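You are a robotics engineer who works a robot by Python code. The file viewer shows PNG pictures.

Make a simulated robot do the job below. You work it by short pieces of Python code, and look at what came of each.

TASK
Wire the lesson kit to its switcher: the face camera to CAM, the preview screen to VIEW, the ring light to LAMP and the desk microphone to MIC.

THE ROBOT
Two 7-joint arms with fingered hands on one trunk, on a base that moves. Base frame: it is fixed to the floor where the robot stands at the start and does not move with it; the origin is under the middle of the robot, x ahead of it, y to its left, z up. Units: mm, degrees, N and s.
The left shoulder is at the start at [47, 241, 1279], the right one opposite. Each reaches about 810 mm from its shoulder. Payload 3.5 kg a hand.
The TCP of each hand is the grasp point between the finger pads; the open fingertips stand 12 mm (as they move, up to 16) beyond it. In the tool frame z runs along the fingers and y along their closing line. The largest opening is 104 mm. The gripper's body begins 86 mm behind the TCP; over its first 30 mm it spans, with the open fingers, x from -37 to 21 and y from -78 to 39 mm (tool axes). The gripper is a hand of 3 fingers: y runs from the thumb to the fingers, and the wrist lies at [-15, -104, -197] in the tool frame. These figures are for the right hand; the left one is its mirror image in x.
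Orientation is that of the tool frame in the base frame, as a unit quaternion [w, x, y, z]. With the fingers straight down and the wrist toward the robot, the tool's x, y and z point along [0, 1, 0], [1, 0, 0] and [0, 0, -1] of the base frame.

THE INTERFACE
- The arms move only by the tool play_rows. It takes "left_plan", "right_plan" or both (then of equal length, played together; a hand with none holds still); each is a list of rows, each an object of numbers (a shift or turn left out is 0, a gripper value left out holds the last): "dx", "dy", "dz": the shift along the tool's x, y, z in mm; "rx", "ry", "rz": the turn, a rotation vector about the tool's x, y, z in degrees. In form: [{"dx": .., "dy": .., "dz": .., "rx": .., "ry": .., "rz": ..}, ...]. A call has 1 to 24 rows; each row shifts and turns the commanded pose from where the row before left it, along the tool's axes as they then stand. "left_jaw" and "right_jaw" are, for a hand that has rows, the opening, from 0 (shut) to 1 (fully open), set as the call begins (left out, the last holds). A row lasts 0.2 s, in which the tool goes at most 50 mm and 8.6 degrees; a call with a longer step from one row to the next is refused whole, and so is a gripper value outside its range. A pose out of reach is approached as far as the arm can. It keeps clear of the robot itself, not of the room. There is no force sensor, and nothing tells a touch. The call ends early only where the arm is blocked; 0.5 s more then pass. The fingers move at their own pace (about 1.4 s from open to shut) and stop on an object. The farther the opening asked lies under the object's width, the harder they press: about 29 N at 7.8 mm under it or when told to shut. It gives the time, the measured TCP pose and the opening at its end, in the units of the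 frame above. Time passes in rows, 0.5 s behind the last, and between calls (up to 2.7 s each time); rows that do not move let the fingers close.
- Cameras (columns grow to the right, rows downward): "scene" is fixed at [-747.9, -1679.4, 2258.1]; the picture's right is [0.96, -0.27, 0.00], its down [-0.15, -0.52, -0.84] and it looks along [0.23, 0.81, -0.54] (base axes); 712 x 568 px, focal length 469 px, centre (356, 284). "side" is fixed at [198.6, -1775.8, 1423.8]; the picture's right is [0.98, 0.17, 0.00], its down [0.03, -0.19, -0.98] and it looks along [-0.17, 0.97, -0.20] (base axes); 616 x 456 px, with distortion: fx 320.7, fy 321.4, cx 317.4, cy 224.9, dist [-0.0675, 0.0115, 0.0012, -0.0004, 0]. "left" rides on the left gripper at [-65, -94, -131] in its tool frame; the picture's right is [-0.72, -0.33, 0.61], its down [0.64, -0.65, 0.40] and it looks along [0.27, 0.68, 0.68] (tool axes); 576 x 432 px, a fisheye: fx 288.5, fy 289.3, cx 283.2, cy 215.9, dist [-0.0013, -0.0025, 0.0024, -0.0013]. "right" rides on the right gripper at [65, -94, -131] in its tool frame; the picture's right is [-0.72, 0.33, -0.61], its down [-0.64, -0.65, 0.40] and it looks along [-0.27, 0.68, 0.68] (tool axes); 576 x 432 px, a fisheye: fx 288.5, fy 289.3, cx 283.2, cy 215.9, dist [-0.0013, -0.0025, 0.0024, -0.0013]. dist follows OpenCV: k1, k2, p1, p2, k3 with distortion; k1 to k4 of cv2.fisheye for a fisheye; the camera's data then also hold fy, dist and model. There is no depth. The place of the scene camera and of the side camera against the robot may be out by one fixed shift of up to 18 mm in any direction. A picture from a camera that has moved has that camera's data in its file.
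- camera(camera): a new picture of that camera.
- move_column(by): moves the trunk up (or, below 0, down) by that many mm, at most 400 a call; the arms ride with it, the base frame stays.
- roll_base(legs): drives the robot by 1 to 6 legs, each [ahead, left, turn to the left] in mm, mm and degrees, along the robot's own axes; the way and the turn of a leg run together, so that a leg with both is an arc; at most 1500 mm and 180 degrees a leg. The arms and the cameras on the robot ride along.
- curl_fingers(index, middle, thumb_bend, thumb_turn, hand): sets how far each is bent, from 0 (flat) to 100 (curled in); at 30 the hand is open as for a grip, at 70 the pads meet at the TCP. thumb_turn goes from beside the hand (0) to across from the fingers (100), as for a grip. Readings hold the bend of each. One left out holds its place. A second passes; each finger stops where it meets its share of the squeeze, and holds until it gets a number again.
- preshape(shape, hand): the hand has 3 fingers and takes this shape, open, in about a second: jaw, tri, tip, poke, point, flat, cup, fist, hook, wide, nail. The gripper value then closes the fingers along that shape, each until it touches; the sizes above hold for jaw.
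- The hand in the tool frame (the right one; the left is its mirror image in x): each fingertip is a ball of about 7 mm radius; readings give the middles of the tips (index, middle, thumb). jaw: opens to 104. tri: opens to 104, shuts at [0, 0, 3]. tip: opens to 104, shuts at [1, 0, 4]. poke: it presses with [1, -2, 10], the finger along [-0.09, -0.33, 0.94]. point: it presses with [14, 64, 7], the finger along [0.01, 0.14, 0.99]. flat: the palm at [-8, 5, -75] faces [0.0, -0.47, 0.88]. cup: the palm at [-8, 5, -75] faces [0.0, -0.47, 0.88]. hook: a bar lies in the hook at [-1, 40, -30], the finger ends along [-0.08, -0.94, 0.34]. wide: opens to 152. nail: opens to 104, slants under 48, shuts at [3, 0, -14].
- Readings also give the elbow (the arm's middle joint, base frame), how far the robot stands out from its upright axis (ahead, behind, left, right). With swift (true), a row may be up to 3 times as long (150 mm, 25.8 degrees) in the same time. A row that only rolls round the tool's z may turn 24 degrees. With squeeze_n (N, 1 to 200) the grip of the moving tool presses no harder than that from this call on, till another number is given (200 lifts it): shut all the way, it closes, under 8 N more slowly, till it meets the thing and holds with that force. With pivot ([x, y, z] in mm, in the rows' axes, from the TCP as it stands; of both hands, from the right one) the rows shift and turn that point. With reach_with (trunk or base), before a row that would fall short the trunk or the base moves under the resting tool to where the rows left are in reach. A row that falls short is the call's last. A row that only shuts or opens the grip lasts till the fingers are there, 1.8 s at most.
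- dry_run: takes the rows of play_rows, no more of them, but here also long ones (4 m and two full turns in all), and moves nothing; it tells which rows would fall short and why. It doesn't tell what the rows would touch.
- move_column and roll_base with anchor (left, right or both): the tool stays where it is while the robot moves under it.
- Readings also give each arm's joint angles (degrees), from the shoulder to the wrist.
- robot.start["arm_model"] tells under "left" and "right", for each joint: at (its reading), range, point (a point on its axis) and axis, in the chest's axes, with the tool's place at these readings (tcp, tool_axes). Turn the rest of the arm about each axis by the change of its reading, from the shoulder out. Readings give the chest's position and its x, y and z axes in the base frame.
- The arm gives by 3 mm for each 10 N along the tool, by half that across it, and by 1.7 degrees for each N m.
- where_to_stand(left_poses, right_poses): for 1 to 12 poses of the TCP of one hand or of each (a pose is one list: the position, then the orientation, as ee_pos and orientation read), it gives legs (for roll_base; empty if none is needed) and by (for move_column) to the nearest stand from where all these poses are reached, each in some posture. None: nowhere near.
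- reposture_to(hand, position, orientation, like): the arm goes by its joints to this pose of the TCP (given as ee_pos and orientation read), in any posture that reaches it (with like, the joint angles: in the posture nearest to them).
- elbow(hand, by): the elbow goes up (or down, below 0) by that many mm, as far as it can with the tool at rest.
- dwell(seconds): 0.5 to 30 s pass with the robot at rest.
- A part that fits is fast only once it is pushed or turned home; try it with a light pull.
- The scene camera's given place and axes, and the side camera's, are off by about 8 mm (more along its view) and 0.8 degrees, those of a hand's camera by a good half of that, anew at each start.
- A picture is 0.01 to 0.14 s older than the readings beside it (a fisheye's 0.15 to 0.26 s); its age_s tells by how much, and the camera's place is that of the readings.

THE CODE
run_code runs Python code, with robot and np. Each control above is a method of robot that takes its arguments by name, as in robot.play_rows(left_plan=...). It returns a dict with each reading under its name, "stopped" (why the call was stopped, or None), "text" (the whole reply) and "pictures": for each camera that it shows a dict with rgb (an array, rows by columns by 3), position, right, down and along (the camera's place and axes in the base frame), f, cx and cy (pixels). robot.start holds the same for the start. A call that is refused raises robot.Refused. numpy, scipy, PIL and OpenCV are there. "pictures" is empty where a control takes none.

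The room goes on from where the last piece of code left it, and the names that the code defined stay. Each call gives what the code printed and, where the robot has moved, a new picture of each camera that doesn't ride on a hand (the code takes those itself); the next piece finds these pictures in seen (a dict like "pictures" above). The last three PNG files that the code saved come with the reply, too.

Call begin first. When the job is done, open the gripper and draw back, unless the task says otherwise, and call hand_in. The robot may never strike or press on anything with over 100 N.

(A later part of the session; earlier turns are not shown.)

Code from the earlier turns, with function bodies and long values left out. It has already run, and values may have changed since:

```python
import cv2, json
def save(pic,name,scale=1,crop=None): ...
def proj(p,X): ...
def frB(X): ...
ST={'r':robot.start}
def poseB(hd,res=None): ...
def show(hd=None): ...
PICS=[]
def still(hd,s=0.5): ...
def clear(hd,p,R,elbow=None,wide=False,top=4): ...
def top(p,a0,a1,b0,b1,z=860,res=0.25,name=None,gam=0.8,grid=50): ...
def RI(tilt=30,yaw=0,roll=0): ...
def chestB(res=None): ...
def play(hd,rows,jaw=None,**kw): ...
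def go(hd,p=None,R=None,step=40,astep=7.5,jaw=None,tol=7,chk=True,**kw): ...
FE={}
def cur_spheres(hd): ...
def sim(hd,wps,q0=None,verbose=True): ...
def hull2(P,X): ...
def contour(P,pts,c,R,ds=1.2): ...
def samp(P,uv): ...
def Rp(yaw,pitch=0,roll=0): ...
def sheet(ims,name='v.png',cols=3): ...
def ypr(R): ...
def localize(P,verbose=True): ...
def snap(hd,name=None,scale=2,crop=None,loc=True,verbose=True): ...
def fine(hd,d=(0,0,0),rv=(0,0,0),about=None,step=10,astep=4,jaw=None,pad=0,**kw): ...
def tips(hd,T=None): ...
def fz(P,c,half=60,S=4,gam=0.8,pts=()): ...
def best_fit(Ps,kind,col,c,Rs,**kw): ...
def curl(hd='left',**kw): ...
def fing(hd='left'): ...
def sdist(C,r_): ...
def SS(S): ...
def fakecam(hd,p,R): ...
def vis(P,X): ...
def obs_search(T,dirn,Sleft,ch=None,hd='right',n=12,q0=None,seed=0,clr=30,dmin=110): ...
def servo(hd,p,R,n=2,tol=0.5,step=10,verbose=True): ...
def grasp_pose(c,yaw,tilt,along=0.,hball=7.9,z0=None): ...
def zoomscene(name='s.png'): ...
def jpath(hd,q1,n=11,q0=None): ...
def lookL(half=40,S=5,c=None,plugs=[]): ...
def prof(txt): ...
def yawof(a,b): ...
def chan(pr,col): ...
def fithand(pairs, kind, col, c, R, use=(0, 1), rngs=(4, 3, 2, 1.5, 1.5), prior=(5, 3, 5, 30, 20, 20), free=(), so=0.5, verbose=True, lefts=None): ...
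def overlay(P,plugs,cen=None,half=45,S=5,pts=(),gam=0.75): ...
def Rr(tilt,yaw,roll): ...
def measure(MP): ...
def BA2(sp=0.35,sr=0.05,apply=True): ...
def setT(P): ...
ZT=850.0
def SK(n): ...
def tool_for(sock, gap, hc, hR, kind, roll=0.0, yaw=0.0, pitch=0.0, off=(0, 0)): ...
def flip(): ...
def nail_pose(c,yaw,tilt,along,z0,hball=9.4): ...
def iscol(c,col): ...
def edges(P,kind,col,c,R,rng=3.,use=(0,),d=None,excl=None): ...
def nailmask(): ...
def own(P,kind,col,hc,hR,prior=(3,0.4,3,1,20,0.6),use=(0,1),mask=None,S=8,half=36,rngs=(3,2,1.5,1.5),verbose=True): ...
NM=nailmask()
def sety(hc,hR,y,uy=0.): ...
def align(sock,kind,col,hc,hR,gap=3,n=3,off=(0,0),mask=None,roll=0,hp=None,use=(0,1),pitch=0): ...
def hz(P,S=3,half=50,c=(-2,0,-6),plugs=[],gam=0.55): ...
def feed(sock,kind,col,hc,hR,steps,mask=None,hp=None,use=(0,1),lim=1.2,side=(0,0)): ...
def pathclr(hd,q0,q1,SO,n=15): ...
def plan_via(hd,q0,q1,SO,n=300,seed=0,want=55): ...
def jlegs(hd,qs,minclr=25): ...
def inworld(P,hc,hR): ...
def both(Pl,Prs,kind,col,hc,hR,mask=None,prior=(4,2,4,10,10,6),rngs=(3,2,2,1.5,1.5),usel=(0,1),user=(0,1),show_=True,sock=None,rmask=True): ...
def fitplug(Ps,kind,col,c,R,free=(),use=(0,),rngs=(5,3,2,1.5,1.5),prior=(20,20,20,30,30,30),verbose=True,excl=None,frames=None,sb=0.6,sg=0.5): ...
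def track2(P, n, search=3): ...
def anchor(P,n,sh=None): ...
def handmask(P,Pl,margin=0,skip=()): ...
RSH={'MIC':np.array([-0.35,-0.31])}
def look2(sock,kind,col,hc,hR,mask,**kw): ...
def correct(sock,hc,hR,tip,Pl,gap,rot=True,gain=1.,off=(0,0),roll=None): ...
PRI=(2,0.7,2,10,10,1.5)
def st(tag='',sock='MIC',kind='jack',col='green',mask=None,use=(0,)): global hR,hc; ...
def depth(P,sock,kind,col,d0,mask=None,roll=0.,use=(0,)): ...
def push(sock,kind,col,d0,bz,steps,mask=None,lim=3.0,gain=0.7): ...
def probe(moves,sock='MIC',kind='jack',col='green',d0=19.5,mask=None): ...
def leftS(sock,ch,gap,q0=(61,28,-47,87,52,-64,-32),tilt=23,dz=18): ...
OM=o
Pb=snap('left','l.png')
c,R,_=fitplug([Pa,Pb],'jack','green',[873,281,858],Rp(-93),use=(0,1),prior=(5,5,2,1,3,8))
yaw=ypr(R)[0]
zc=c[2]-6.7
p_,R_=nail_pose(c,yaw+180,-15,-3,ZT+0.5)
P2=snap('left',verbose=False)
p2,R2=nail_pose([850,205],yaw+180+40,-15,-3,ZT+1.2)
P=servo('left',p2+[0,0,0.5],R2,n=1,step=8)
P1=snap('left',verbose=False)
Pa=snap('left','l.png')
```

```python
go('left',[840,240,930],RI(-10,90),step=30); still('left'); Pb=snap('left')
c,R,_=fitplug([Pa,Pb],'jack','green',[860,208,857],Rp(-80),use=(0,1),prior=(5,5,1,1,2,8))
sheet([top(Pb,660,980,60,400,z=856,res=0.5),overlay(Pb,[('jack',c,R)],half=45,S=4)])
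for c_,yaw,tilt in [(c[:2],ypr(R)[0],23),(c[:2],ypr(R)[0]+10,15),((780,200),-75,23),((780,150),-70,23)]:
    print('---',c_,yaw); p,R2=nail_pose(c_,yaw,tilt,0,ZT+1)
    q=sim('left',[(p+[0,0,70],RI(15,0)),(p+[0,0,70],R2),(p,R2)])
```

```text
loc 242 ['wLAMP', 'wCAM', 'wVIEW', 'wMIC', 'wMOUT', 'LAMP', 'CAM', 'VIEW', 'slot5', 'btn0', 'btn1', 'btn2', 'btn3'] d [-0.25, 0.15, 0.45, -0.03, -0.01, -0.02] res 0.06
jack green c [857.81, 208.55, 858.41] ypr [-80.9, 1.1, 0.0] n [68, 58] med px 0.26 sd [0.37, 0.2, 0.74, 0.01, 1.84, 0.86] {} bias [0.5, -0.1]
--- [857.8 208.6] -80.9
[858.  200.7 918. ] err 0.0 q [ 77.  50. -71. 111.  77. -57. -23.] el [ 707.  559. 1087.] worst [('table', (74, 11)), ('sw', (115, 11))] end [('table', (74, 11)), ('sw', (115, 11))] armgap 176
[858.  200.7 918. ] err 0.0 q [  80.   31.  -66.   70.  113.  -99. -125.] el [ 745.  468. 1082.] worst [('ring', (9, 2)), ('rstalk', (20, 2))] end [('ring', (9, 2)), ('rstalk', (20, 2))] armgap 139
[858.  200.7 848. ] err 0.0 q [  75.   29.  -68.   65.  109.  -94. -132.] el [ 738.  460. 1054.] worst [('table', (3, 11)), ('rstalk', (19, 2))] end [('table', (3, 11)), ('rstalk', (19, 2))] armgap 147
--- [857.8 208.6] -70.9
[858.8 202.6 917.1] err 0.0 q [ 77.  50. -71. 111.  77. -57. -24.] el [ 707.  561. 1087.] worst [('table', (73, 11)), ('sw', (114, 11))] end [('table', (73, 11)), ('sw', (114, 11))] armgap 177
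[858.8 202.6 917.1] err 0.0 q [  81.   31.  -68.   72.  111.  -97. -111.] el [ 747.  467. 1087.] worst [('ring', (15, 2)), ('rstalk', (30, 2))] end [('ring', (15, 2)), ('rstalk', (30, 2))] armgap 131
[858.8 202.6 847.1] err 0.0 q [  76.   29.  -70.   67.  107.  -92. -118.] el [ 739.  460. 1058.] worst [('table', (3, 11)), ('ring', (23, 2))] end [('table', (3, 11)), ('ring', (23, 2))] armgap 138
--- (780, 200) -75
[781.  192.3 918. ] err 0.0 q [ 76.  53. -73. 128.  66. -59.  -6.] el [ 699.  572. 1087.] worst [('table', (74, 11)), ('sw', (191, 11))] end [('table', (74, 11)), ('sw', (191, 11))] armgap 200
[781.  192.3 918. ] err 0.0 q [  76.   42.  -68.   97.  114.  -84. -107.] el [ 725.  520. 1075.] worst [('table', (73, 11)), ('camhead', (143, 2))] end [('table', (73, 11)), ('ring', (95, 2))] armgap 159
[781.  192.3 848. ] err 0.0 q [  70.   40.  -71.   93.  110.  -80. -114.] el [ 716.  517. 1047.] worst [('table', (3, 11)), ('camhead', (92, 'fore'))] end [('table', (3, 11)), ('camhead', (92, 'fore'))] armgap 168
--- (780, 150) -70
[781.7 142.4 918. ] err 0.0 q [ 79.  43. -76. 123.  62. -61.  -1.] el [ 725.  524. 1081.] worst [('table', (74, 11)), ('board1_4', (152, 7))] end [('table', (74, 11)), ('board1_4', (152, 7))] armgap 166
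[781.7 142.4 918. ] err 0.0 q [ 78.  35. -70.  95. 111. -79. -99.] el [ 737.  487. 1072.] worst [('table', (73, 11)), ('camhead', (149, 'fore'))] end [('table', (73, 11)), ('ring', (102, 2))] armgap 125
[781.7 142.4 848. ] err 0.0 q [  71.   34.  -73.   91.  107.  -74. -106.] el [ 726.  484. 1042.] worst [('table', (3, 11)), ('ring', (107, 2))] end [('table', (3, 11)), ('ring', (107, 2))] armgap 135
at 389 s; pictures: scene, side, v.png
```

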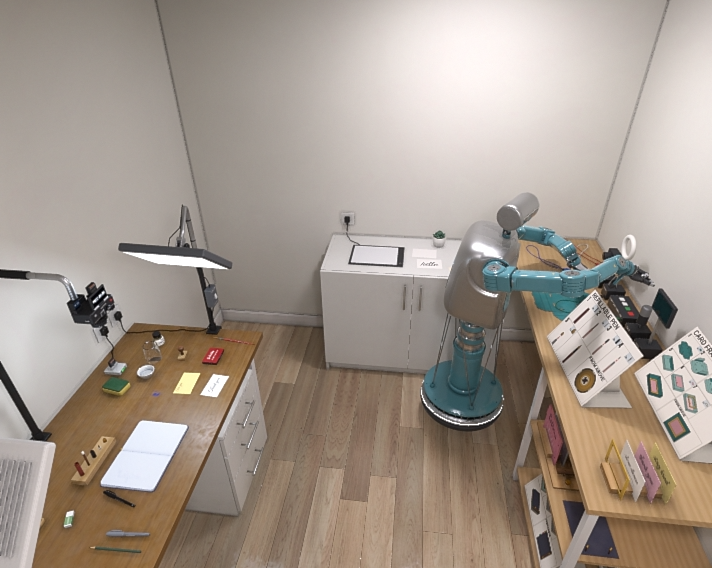

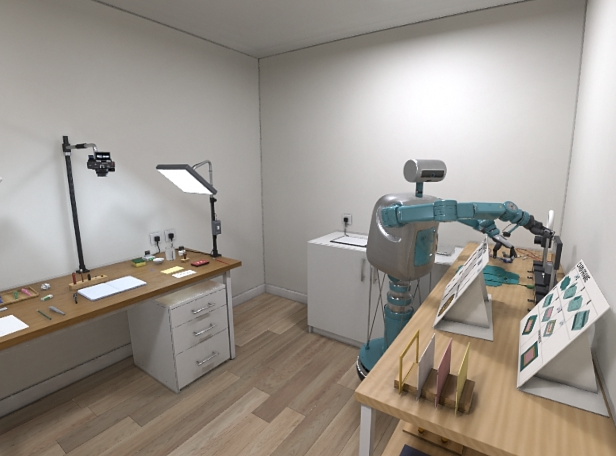

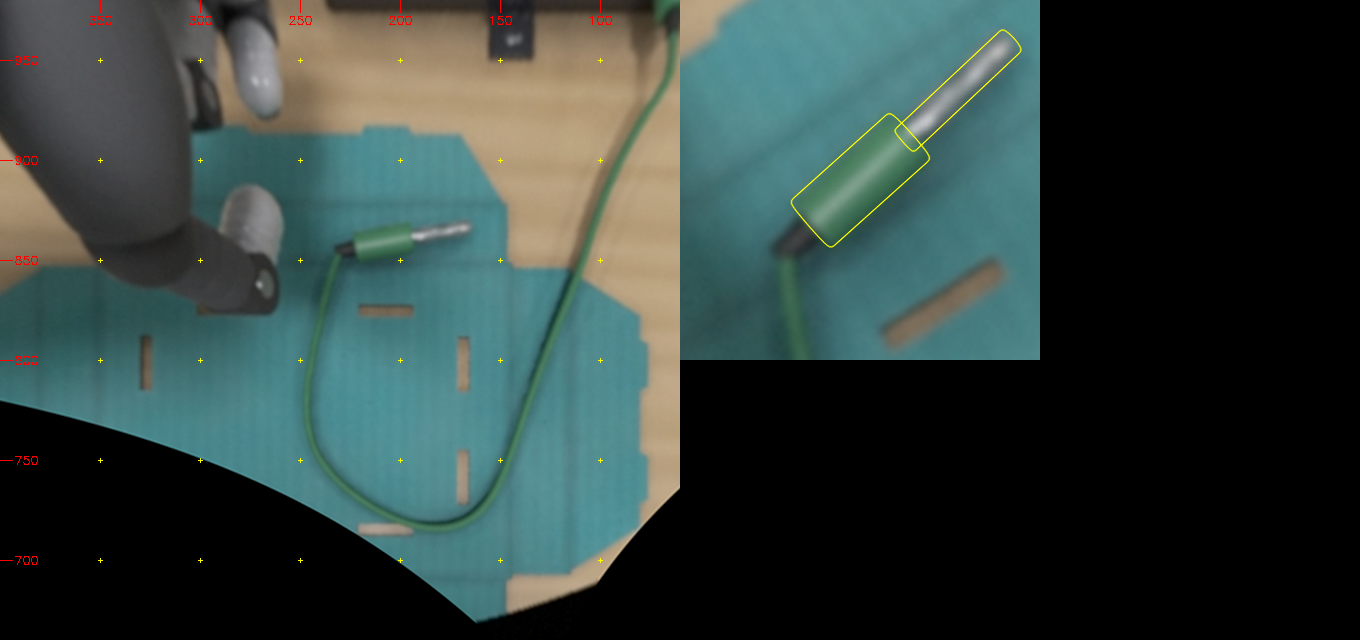

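```python
def npick(c,hy,tilt,along,z0,sq=15,lift=24):
    p_,R_=nail_pose(c,hy,tilt,along,z0)
    go('left',p_+[0,0,25],R_,step=30); servo('left',p_+[0,0,10],R_,n=1,verbose=False); P=servo('left',p_,R_,n=1); print(tips('left',P['T'])[[0,2]].tolist())
    play('left',[{}],jaw=0.,squeeze_n=10); still('left'); fing(); P1=snap('left',verbose=False)
    fine('left',[0,0,lift],step=8,pad=1,squeeze_n=sq); P2=snap('left',verbose=False); fing()
    return P,P1,P2
def nplace(c,hy,tilt,along,z0,up=50,jaw=0.24):
    p2,R2=nail_pose(c,hy,tilt,along,z0)
    go('left',p2+[0,0,22],R2,step=20,astep=6); P=servo('left',p2+[0,0,0.5],R2,n=1,step=8,verbose=False)
    play('left',[{}],jaw=jaw); still('left'); fine('left',[0,0,up],step=12,pad=1); return P
yaw=ypr(R)[0]
Ps=npick(c,yaw+180,-20,-2,ZT+1.2)
ims=[hz(P,S=3) for P in Ps]
if ST['r']['left_width']>4:
    P=nplace([790,222],135,-20,-2,ZT+1.2); ims.append(hz(P,S=3))
    go('left',[790,250,930],RI(0,70),step=30); still('left'); Pa=snap('left')
    go('left',[780,200,925],RI(20,-30),step=30); still('left'); Pb=snap('left')
    ims+=[top(Pa,640,900,100,360,z=856,res=0.8),top(Pb,640,900,100,360,z=856,res=0.8)]
sheet(ims,cols=4)
```

```text
servo err [-0.45, 0.3, -9.56] [0.14, 0.08, -0.08] 13
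  servo err [0.19, 0.24, -1.3] [-0.31, 0.09, -0.05] 13
[[878.3415785343385, 209.58640101376918, 862.0516221850407], [839.2677961759534, 203.7780663316982, 862.1043519736445]]
nail [74.0, 100.0, 50.0, 100.0] [[-3.3, 10.0, -14.2], [9.5, -4.3, -58.2], [-2.2, -12.4, -15.8]] 8.0
nail [75.0, 100.0, 50.0, 100.0] [[-2.9, 8.6, -14.2], [9.2, -3.6, -59.3], [-2.2, -12.4, -15.8]] 7.3
 loc 251 ['wCAM', 'wVIEW', 'wMIC', 'wMOUT', 'LAMP', 'CAM', 'VIEW', 'slot6', 'slot7', 'btn0', 'btn1', 'btn2', 'btn3'] d [0.11, -0.27, 0.02, -0.02, -0.01, -0.07] res 0.1
 loc 252 ['wVIEW', 'wMIC', 'wMOUT', 'VIEW', 'slot4', 'btn3'] d [0.24, 0.24, -0.07, 0.02, -0.01, -0.02] res 0.05
at 408 s; pictures: scene, side, v.png
```

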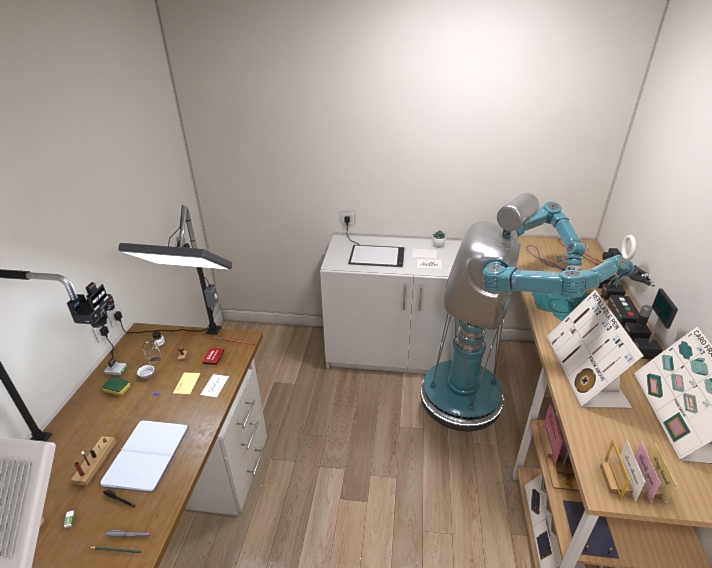

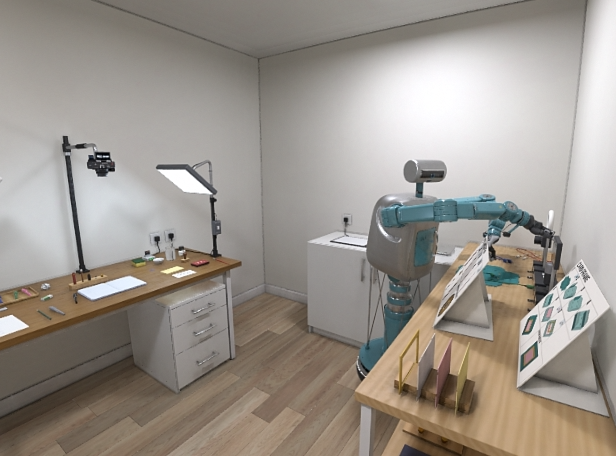

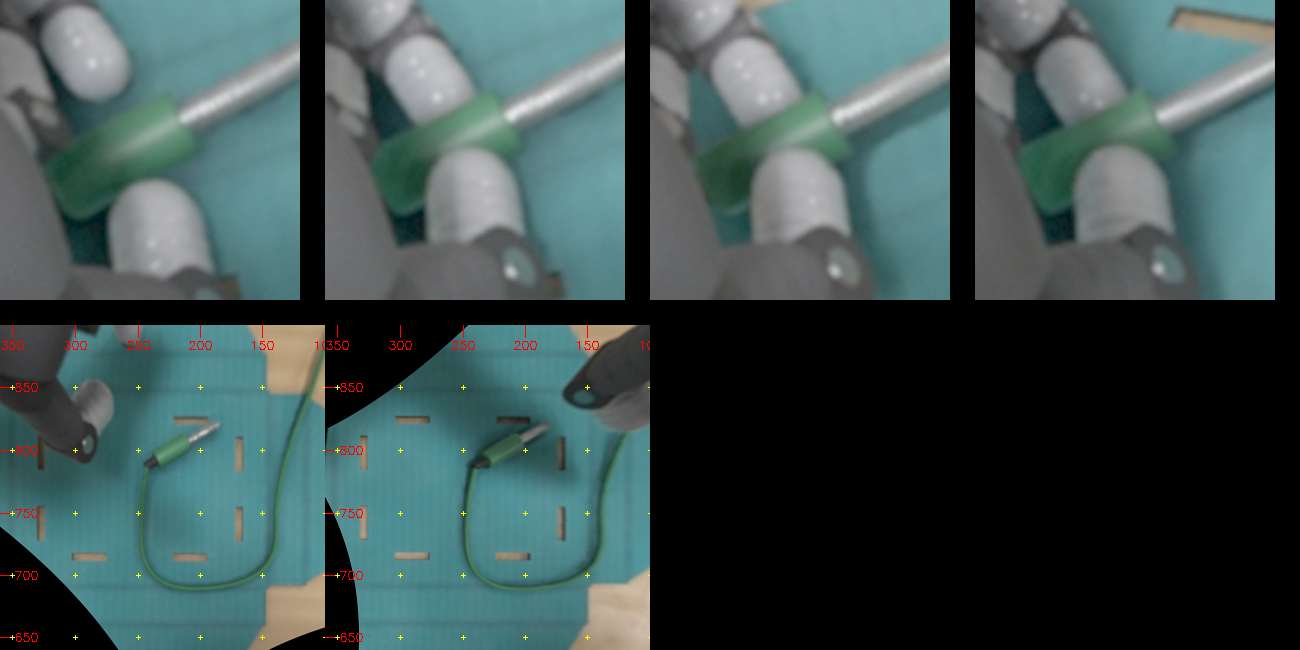

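```python
c,R,_=fitplug([Pa,Pb],'jack','green',[800,222,858],Rp(-60),use=(0,1),prior=(5,5,1,1,2,8)); yaw=ypr(R)[0]
ims=[overlay(Pa,[('jack',c,R)],half=45,S=3),overlay(Pb,[('jack',c,R)],half=45,S=3)]
print(pathclr('right',ST['r']['right_joint angles'],OM[0]['q'],cur_spheres('left')))
jlegs('right',[OM[0]['q']],minclr=35); still('right'); Pr=snap('right','r.png'); print(anchor(Pr,'MOUT'))
ims.append(fz(Pr,SK('MOUT'),half=27,S=5,pts=[SK('MOUT')]))
p_,R_=nail_pose(c,yaw,23,-3,ZT+1.2); sim('left',[(p_+[0,0,25],R_),(p_,R_)])
sheet(ims)
```

```text
jack green c [797.33, 222.85, 859.88] ypr [-59.7, 2.1, -0.0] n [77, 96] med px 0.18 sd [0.12, 0.17, 0.17, 0.01, 0.61, 0.18] {} bias [0.3, 0.5]
(46, 211)
[111.  17. -90.  77.  64. -42. -51.] [110.0, 16.8, -88.7, 76.8, 63.4, -42.6, -51.3] (46, 211) [('screen', (47, 11))]
 loc 253 ['wCAM', 'wVIEW', 'wMIC', 'wMOUT', 'btn0', 'btn1'] d [-0.78, 0.47, -0.43, 0.04, 0.05, 0.01] res 0.04
anchor ([-0.31, -0.24], 0.65)
[-0.3 -0.2]
[798.9 218.3 873.2] err 0.0 q [  96.   50. -105.  100.  128.  -56. -112.] el [ 720.  556. 1142.] worst [('table', (29, 11)), ('camhead', (78, 2))] end [('table', (29, 11)), ('camhead', (78, 2))] armgap 223
[798.9 218.3 848.2] err 0.0 q [  93.   49. -105.   99.  127.  -54. -114.] el [ 722.  552. 1130.] worst [('table', (4, 11)), ('camhead', (78, 2))] end [('table', (4, 11)), ('camhead', (78, 2))] armgap 230
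at 410 s; pictures: scene, side, r.png, v.png
```

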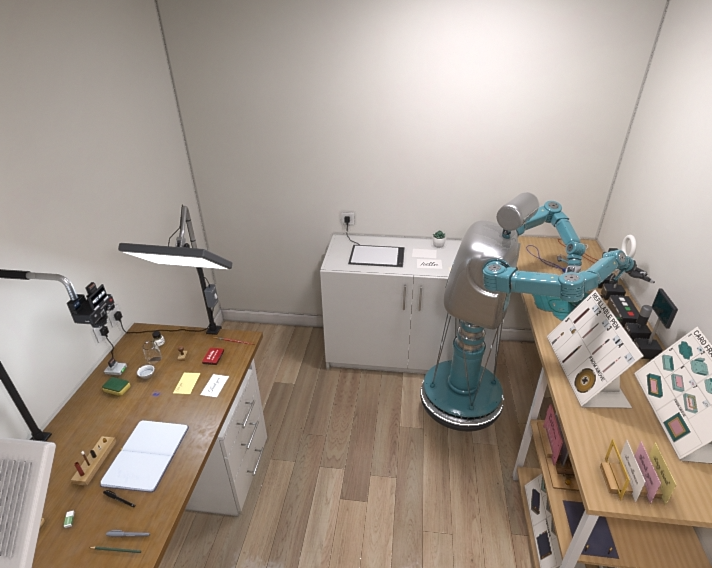

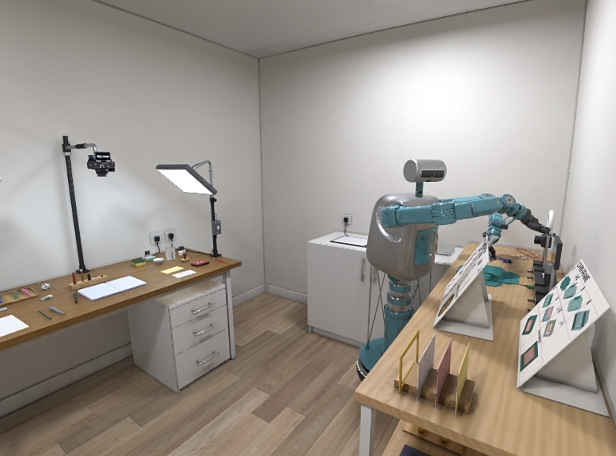

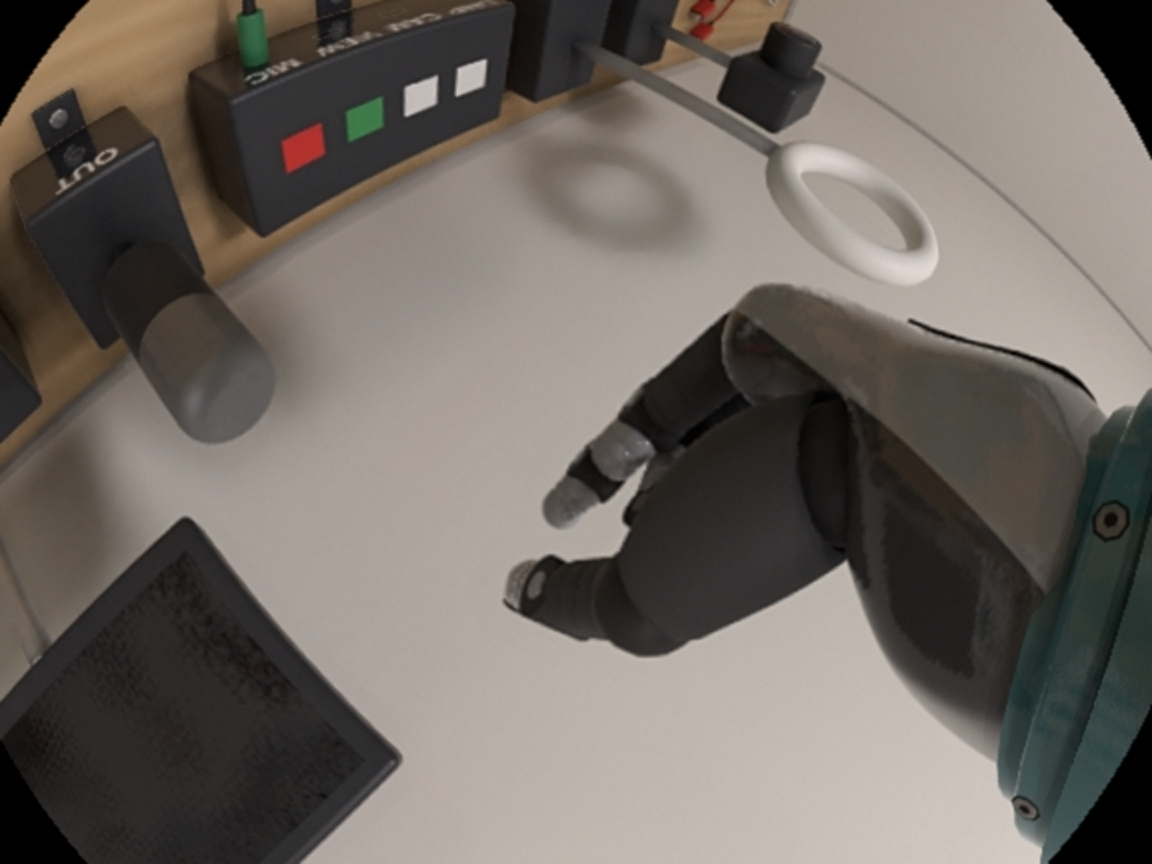

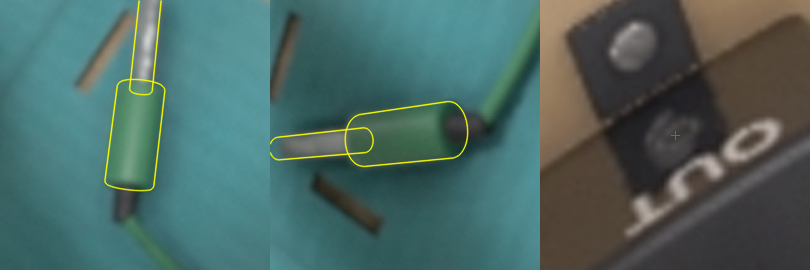

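```python
SL,q,e=leftS('MOUT',chestB(),42)
OM=obs_search(SK('MOUT')+[-45,0,0],[-0.3,-0.35,0.88],SL,n=8,q0=np.array(ST['r']['right_joint angles']),clr=52)
for o in OM[:3]: print(pathclr('right',ST['r']['right_joint angles'],o['q'],cur_spheres('left')),clear('right',o['p'],o['R'],o['el'],top=3))
```

```text
193 q [ 114.   28. -104.   73.   71.  -76.   42.] tcp [ 907. -193. 1015.] z [-0.18, -0.27, -0.95] el [ 583. -244. 1225.] clr 50 gap 80 v [-79. -57. 247.] D 265 vis 33
241 q [ 116.    4. -122.   46.  105.  -71.  -77.] tcp [ 954. -144. 1008.] z [0.34, -0.74, -0.58] el [ 631. -135. 1235.] clr 50 gap 35 v [ -81. -102.  260.] D 291 vis 52
318 q [103.  21. -75.  80.  72. -50. -64.] tcp [ 990.   10. 1136.] z [0.86, -0.21, -0.46] el [ 607. -217. 1186.] clr 48 gap 32 v [-91. -42. 283.] D 301 vis 30
(7, 222) [('board1_8', (47, 'fore')), ('board2b', (52, 8)), ('screen', (53, 7))]
(-5, 222) [('board1_8', (47, 'fore')), ('mic', (51, 5)), ('screen', (51, 8))]
(47, 222) [('screen', (48, 11)), ('board1_8', (50, 0)), ('board1_7', (67, 0))]
at 410 s; pictures: none, as the robot has not moved
```

```python
QMO=OM[2]['q']; jlegs('right',[QMO],minclr=35); still('right'); Pr=snap('right'); RSH['MOUT']=anchor(Pr,'MOUT'); print(RSH)
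ims=[fz(Pr,SK('MOUT')-[20,0,0],half=50,S=3,pts=[SK('MOUT')])]
Ps=npick(c,yaw,23,-3,852.3)
ims+=[hz(P,S=3) for P in Ps]; sheet(ims,cols=4)
```

```text
[103.  21. -75.  80.  72. -50. -64.] [103.1, 21.0, -74.4, 79.5, 72.4, -50.2, -63.8] (47, 222) [('screen', (49, 11))]
 loc 254 ['wPOWER', 'wLAMP', 'wCAM', 'wVIEW', 'wMIC', 'wMOUT', 'btn0', 'btn1', 'btn2', 'btn3'] d [-0.63, 0.32, 0.05, 0.06, 0.01, 0.02] res 0.06
anchor ([0.19, -0.41], 0.43)
{'MIC': array([-0.3, -0.3]), 'MOUT': None}
  servo err [0.51, -0.74, -10.09] [-0.47, 0.14, 0.03] 0
  servo err [0.44, 1.9, -0.14] [0.08, -0.3, -0.46] 0
[[776.8360121374831, 212.4658252784632, 862.4070963790441], [812.7259130043319, 233.89684604050584, 862.5977921174814]]
nail [74.0, 99.0, 50.0, 100.0] [[-3.8, 10.7, -13.6], [9.0, -2.9, -56.5], [-3.1, -14.0, -15.1]] 8.7
nail [74.0, 100.0, 50.0, 100.0] [[-2.9, 9.3, -13.5], [8.6, -3.4, -58.6], [-3.1, -14.0, -15.1]] 8.4
at 417 s; pictures: scene, side, v.png
```

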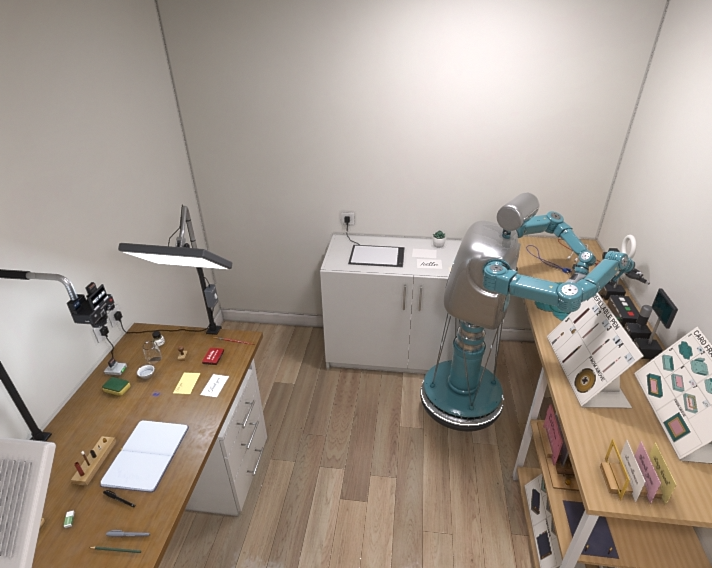

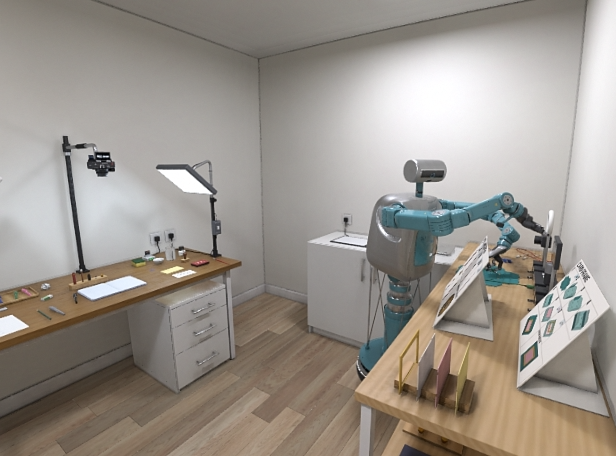

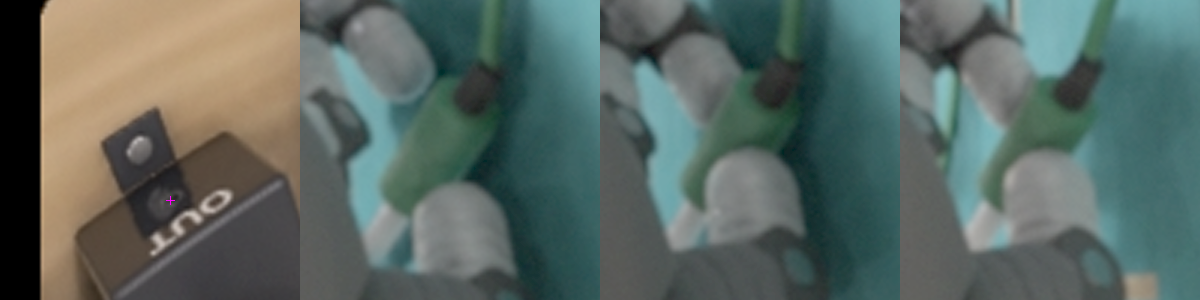

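```python
RSH['MOUT']=np.zeros(2)
hR=R_.T@Rp(yaw,0,0); hc=np.array([-2.8,-3.0,-12.5])+3*hR[:,0]
hc,hR,im0=own(Ps[2],'jack','green',hc,hR,prior=(3,0.3,3,1,20,2),mask=NM)
pt_,Rt_=tool_for('MOUT',15,hc,hR,'jack'); print(pt_,ypr(Rt_@RI(0,0).T))
W=[([800,190,915],RI(23,-30)),([850,100,915],RI(23,0)),([890,-15,905],RI(23,0)),(pt_,Rt_)]
sim('left',W)
for w in W[:3]: go('left',*w,step=20,astep=5)
still('left'); P=snap('left'); hc,hR,im1=own(P,'jack','green',hc,hR,prior=(3,0.3,3,1,20,2),mask=NM)
Pr=snap('right'); sheet([im0,im1,fz(Pr,SK('MOUT')-[20,0,0],half=48,S=6,pts=[SK('MOUT')])]); save(P,'l.png',2)
```

```text
own 260 hc [-3.28, -2.92, -13.69] u [0.916, 0.018, 0.401] | world ypr [-60.3, -0.6, -0.3] tip [818.85, 187.98, 885.16] n 63
[925.3 -24.1 868.5] [0.9, 23.6, -0.0]
[800. 190. 915.] err 0.0 q [ 110.   52. -114.  117.  107.  -33.  -62.] el [ 714.  566. 1185.] worst [('table', (43, 11)), ('camhead', (97, 2))] end [('table', (70, 11)), ('camhead', (143, 2))] armgap 219
[850. 100. 915.] err 0.0 q [ 104.   33. -106.  109.   61.  -40.    8.] el [ 755.  474. 1172.] worst [('table', (70, 11)), ('sw', (148, 11))] end [('table', (70, 11)), ('board1_3', (114, 7))] armgap 137
[890. -15. 905.] err 0.0 q [ 100.   10. -104.   79.   72.  -37.   -3.] el [ 760.  354. 1156.] worst [('board1_3', (42, 5)), ('board1_4', (44, 5))] end [('board1_3', (42, 5)), ('board1_4', (44, 5))] armgap 56
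[925.3 -24.1 868.5] err 0.0 q [  95.    5. -104.   64.   77.  -34.  -15.] el [ 753.  329. 1127.] worst [('table', (24, 11)), ('micbox', (48, 8))] end [('table', (24, 11)), ('micbox', (48, 8))] armgap 57
own 261 hc [-3.13, -2.92, -12.93] u [0.925, 0.013, 0.38] | world ypr [-1.0, 0.7, 0.2] tip [924.97, -11.94, 913.78] n 58
 loc 262 ['wPOWER', 'wLAMP', 'wCAM', 'wVIEW', 'wMIC', 'wMOUT', 'btn0', 'btn1', 'btn2', 'btn3'] d [-0.57, 0.3, 0.01, 0.04, 0.02, 0.02] res 0.05
at 423 s; pictures: scene, side, v.png, l.png
```

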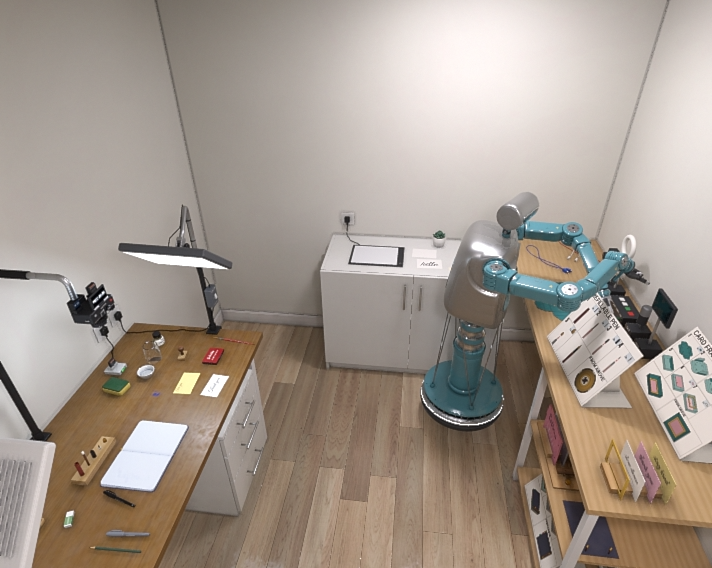

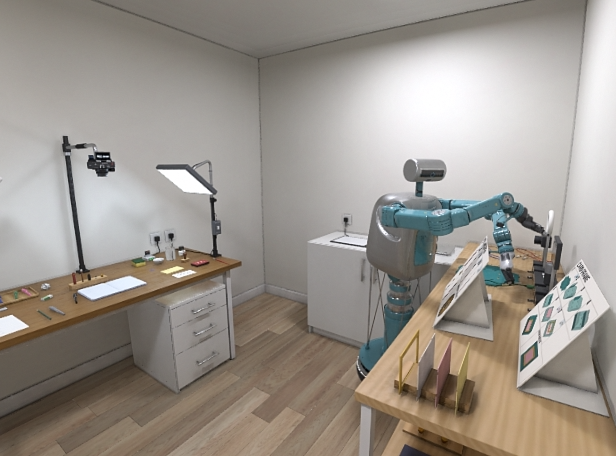

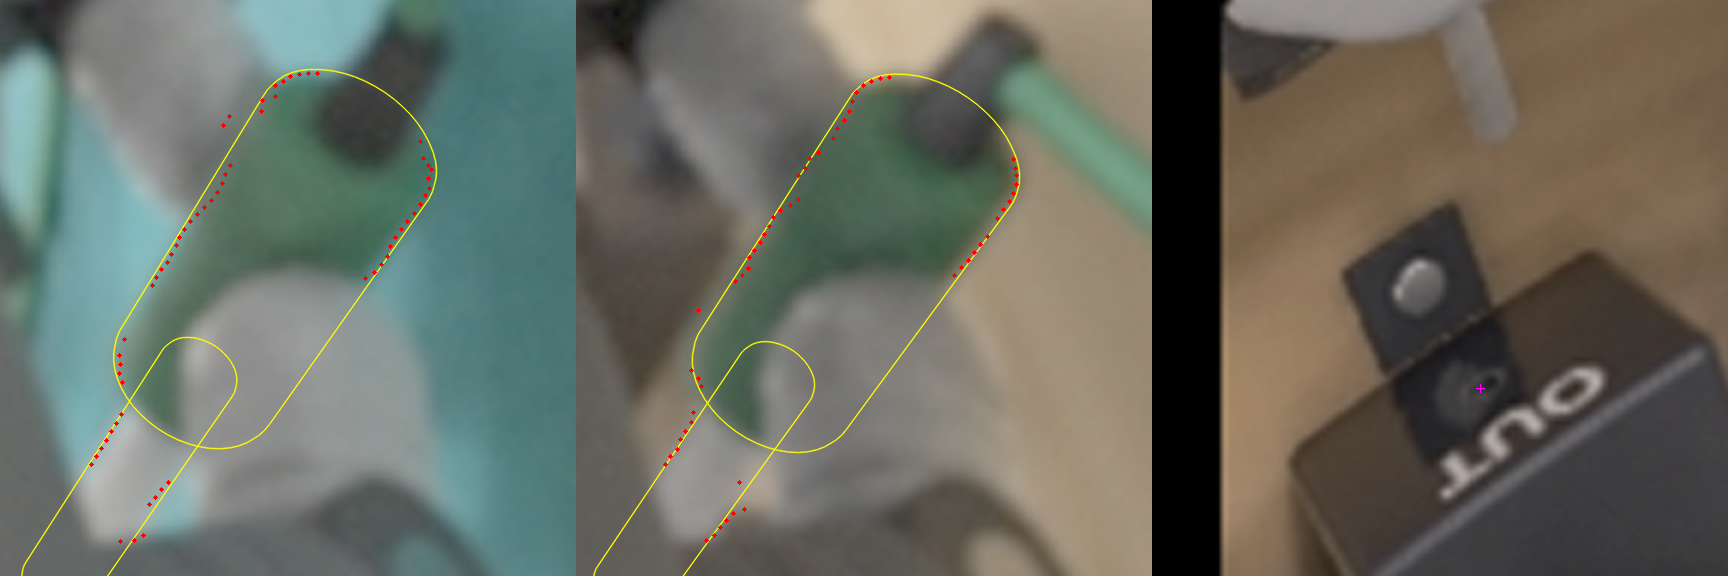

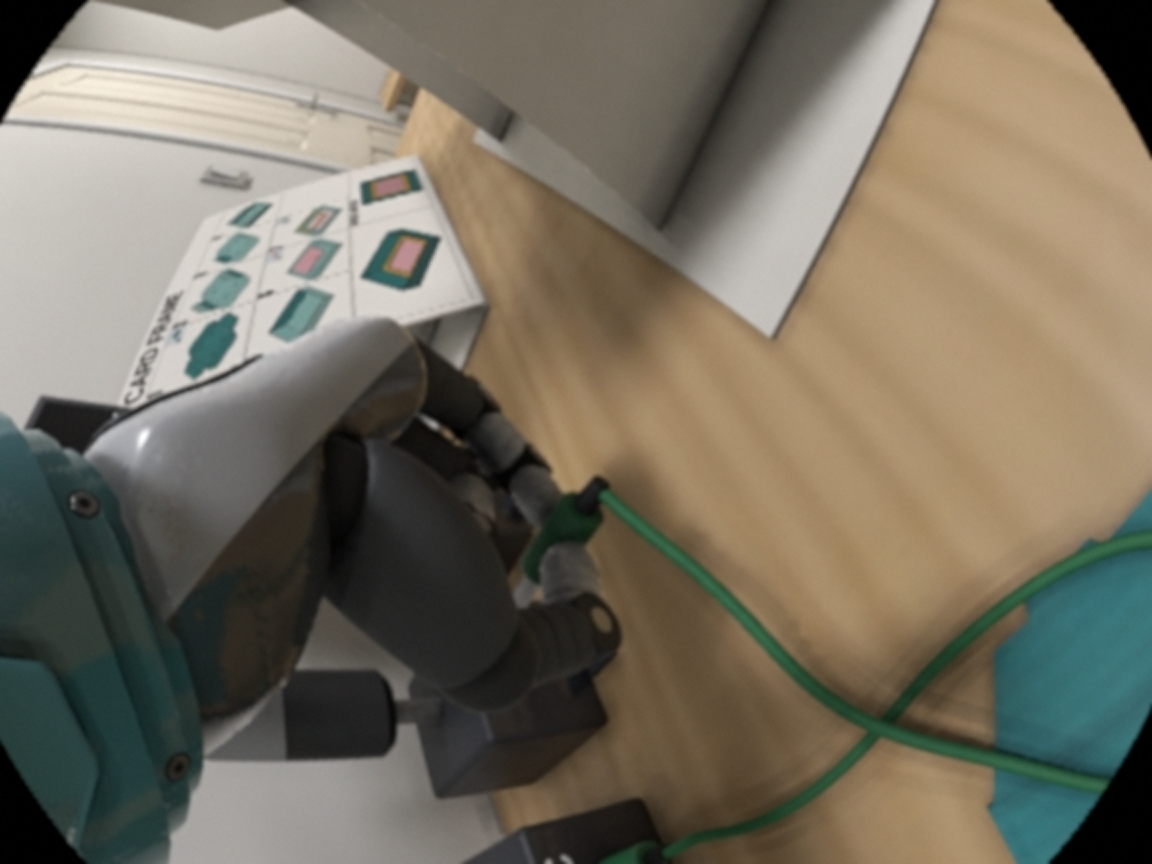

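```python
def enh(P,X,half=12,S=20,pts=(),lo=2,hi=98):
    im=overlay(P,[],cen=np.array(X,float),half=half,S=S,gam=1.0).astype(float); a,b=np.percentile(im,[lo,hi]); im=np.clip((im-a)/(b-a),0,1); im=(255*im**0.8).astype(np.uint8).copy()
    o_=proj(P,frB(X))-half
    for Y in pts:
        u=(proj(P,frB(Y))-o_)*S; cv2.circle(im,(int(round(u[0])),int(round(u[1]))),1,(255,0,255),-1)
    return im
def ringpts(s,r=4.0,n=16): return [SK(s)+r*np.array([0,np.cos(t),np.sin(t)]) for t in np.linspace(0,2*np.pi,n,endpoint=False)]
print({n:np.round(FE[n]['X'],2).tolist() for n in FE})
ims=[enh(PICS[i],SK('MOUT'),half=9,S=22,pts=ringpts('MOUT'),hi=90) for i in (253,254,262,229,241,242,251,252)]
sheet(ims,cols=4)
```

```text
{'wOUT': [977.25, 418.2, 896.88], 'wPOWER': [976.96, 308.79, 900.43], 'wLAMP': [976.78, 209.6, 898.98], 'wCAM': [976.56, 165.43, 899.59], 'wVIEW': [976.47, 121.99, 900.01], 'wMIC': [976.26, 77.8, 900.61], 'wMOUT': [976.07, -20.7, 899.67], 'wVIDEO': [975.85, -129.09, 900.4], 'OUT': [977.04, 418.19, 879.8], 'POWER': [976.84, 308.42, 879.81], 'LAMP': [976.6, 209.45, 879.79], 'CAM': [976.5, 165.43, 879.8], 'VIEW': [976.38, 121.44, 879.79], 'MIC': [976.32, 77.45, 879.82], 'MOUT': [976.06, -21.45, 879.76], 'VIDEO': [975.81, -131.2, 879.8], 'slot0': [829.09, 291.91, 850.38], 'slot1': [829.58, 208.74, 850.38], 'slot2': [800.26, 331.1, 850.4], 'slot3': [801.65, 168.73, 850.38], 'slot4': [743.08, 330.2, 850.38], 'slot5': [744.43, 168.51, 850.38], 'slot6': [718.24, 290.13, 850.39], 'slot7': [718.11, 206.61, 850.37], 'btn0': [1021.55, 203.49, 910.83], 'btn1': [1021.27, 163.44, 910.85], 'btn2': [1021.19, 123.49, 910.85], 'btn3': [1020.92, 83.48, 910.85]}
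at 423 s; pictures: v.png
```

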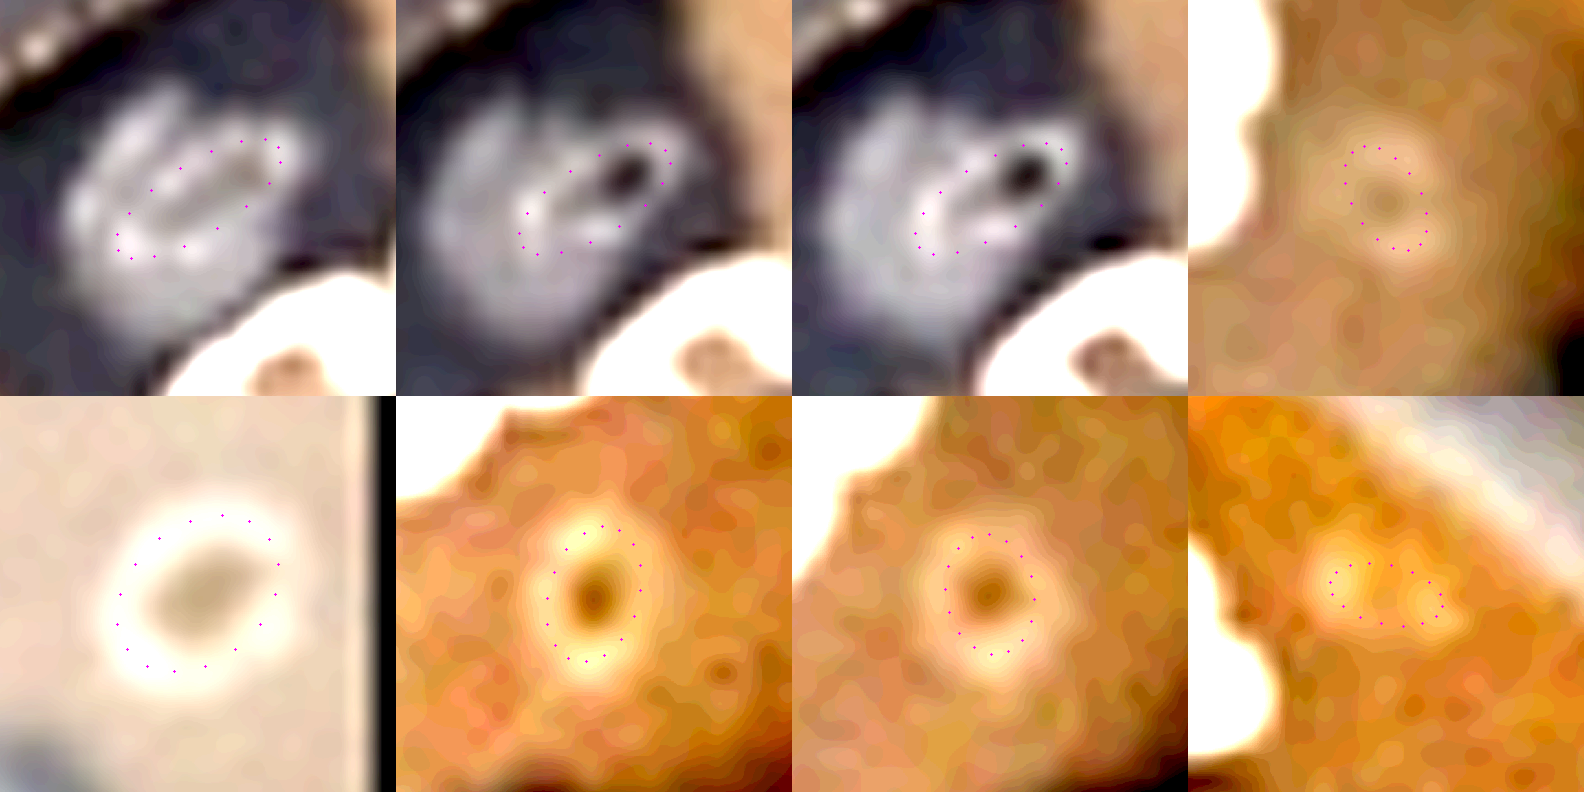

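```python
RSH['MOUT']=np.array([0.2,-0.4])
pt_,Rt_=tool_for('MOUT',12,hc,hR,'jack')
go('left',pt_+[-10,0,3],Rt_,step=15); fine('left',pt_-poseB('left')[0],step=6,pad=2)
hc,hR,ims,tip,Pl,Pr=look2('MOUT','jack','green',hc,hR,NM,prior=(2,1.2,2,10,10,3)); print(list(Pl['obs']))
sheet(ims+[fz(Pr,tip,half=30,S=8)]); save(Pl,'l.png',2); show('left')
```

```text
both t 425.1 hc [-2.7, -2.51, -12.46] u [0.935, -0.002, 0.355] | ypr [0.9, 1.6, -0.2] tip [-10.95, 2.61, 1.33] [65, 12] w 8.3
[]
left B [928.7 -22.1 869.6] x [0.924, 0.014, 0.381] y [0.013, -1.0, 0.005] z [0.381, 0.001, -0.925] w 8.3 J [97.0, 4.3, -109.2, 62.2, 85.4, -30.0, -17.8] elbow [ 750.2  325.3 1140.4]
t 425.1 baseB [326.  185.9] hdg -13.7 chest [ 383.4  170.8 1165.8] tilt 9.3 [-257.0, 497.0]
at 425 s; pictures: scene, side, v.png, l.png
```

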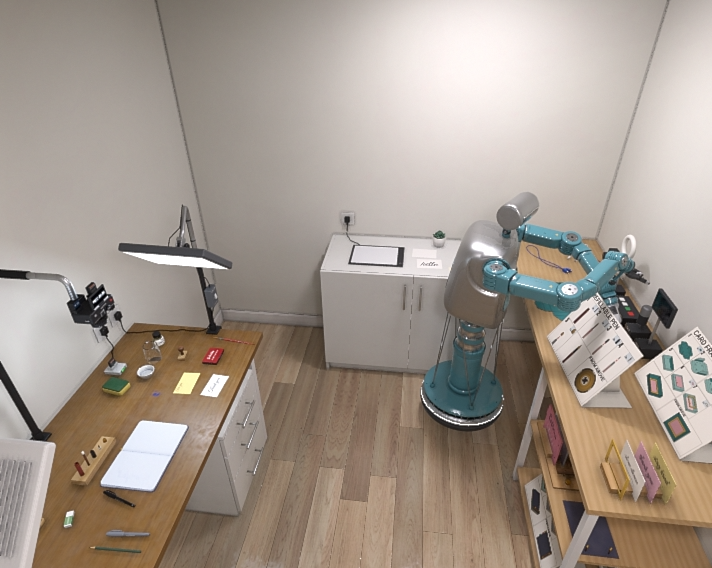

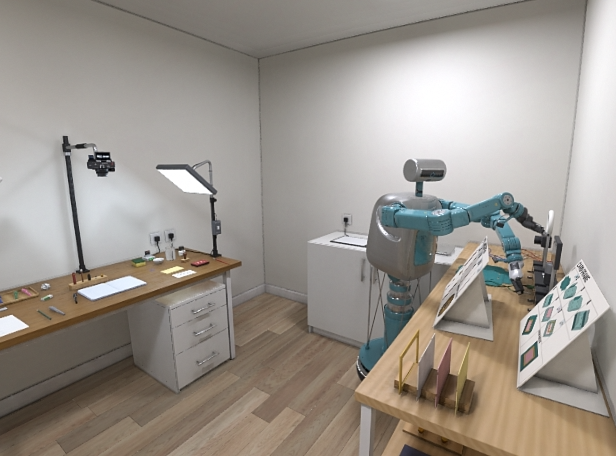

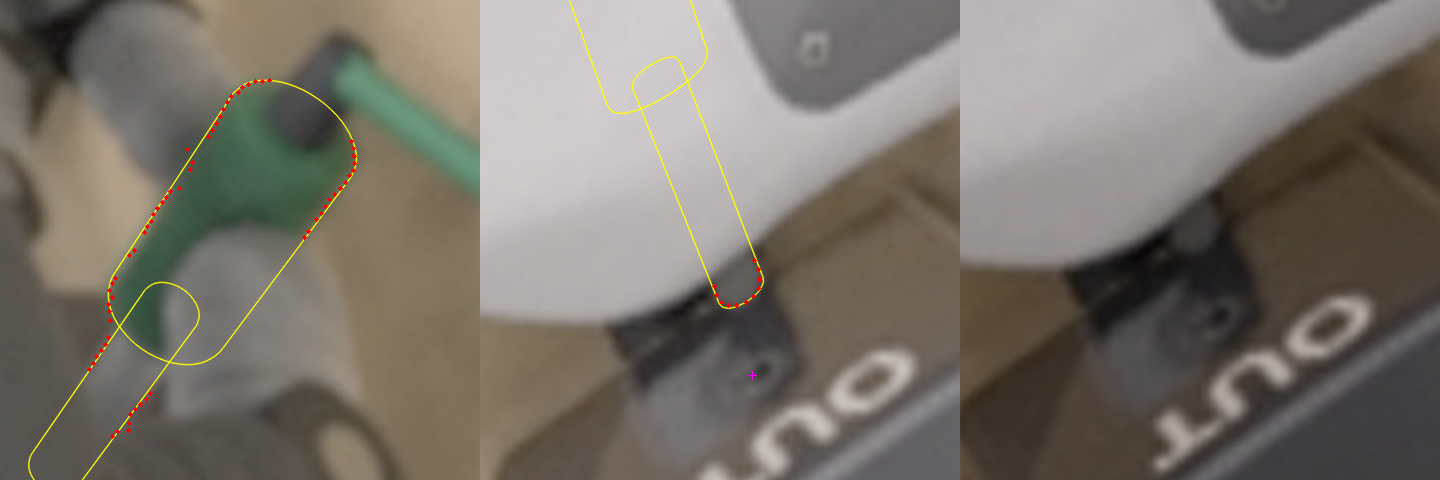

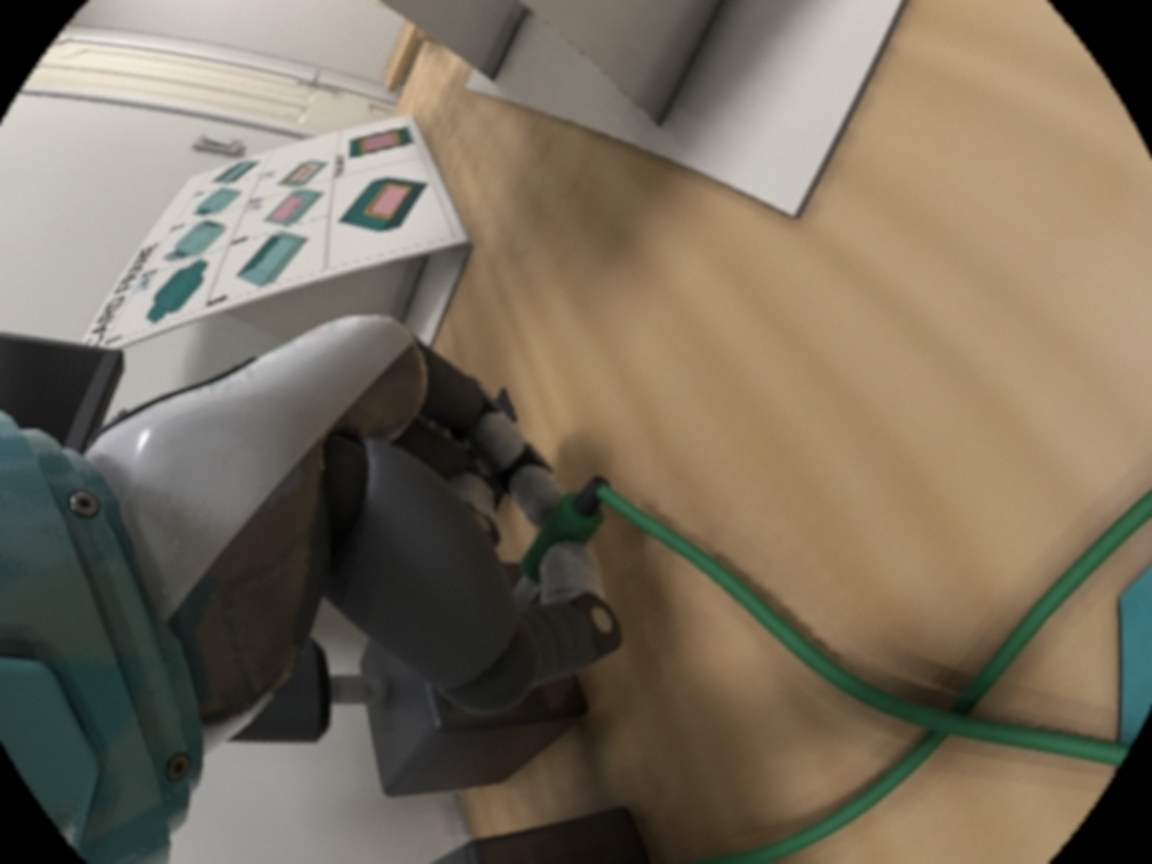

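```python
IM=[]
for gap in (8,5,4):
    correct('MOUT',hc,hR,tip,Pl,gap,rot=(gap==8)); still('left')
    hc,hR,ims,tip,Pl,Pr=look2('MOUT','jack','green',hc,hR,NM,prior=PRI); IM+=ims; print(Pl['T'][0],Pl['tp'])
sheet(IM+[enh(Pr,tip,half=16,S=15,pts=ringpts('MOUT'),hi=70)],cols=4)
```

```text
both t 426.4 hc [-2.97, -2.59, -12.63] u [0.931, 0.009, 0.366] | ypr [-0.7, -0.9, -0.0] tip [-8.14, -1.01, 0.24] [68, 4] w 8.3
[930.9 -24.6 869.9] [ 846.4 -389.8  870.2]
both t 427.4 hc [-2.64, -2.68, -12.61] u [0.928, 0.006, 0.371] | ypr [-0.4, -1.3, -0.0] tip [-4.68, -0.25, -0.04] [67, 0] w 8.3
[934.  -24.1 869.8] [ 849.4 -390.4  869.8]
both t 428.4 hc [-2.73, -2.85, -12.81] u [0.938, -0.014, 0.346] | ypr [0.8, 0.4, -0.0] tip [-4.69, 2.05, 1.7] [67, 0] w 8.3
[934.2 -22.9 870.1] [ 849.9 -388.4  870. ]
at 428 s; pictures: scene, side, v.png
```

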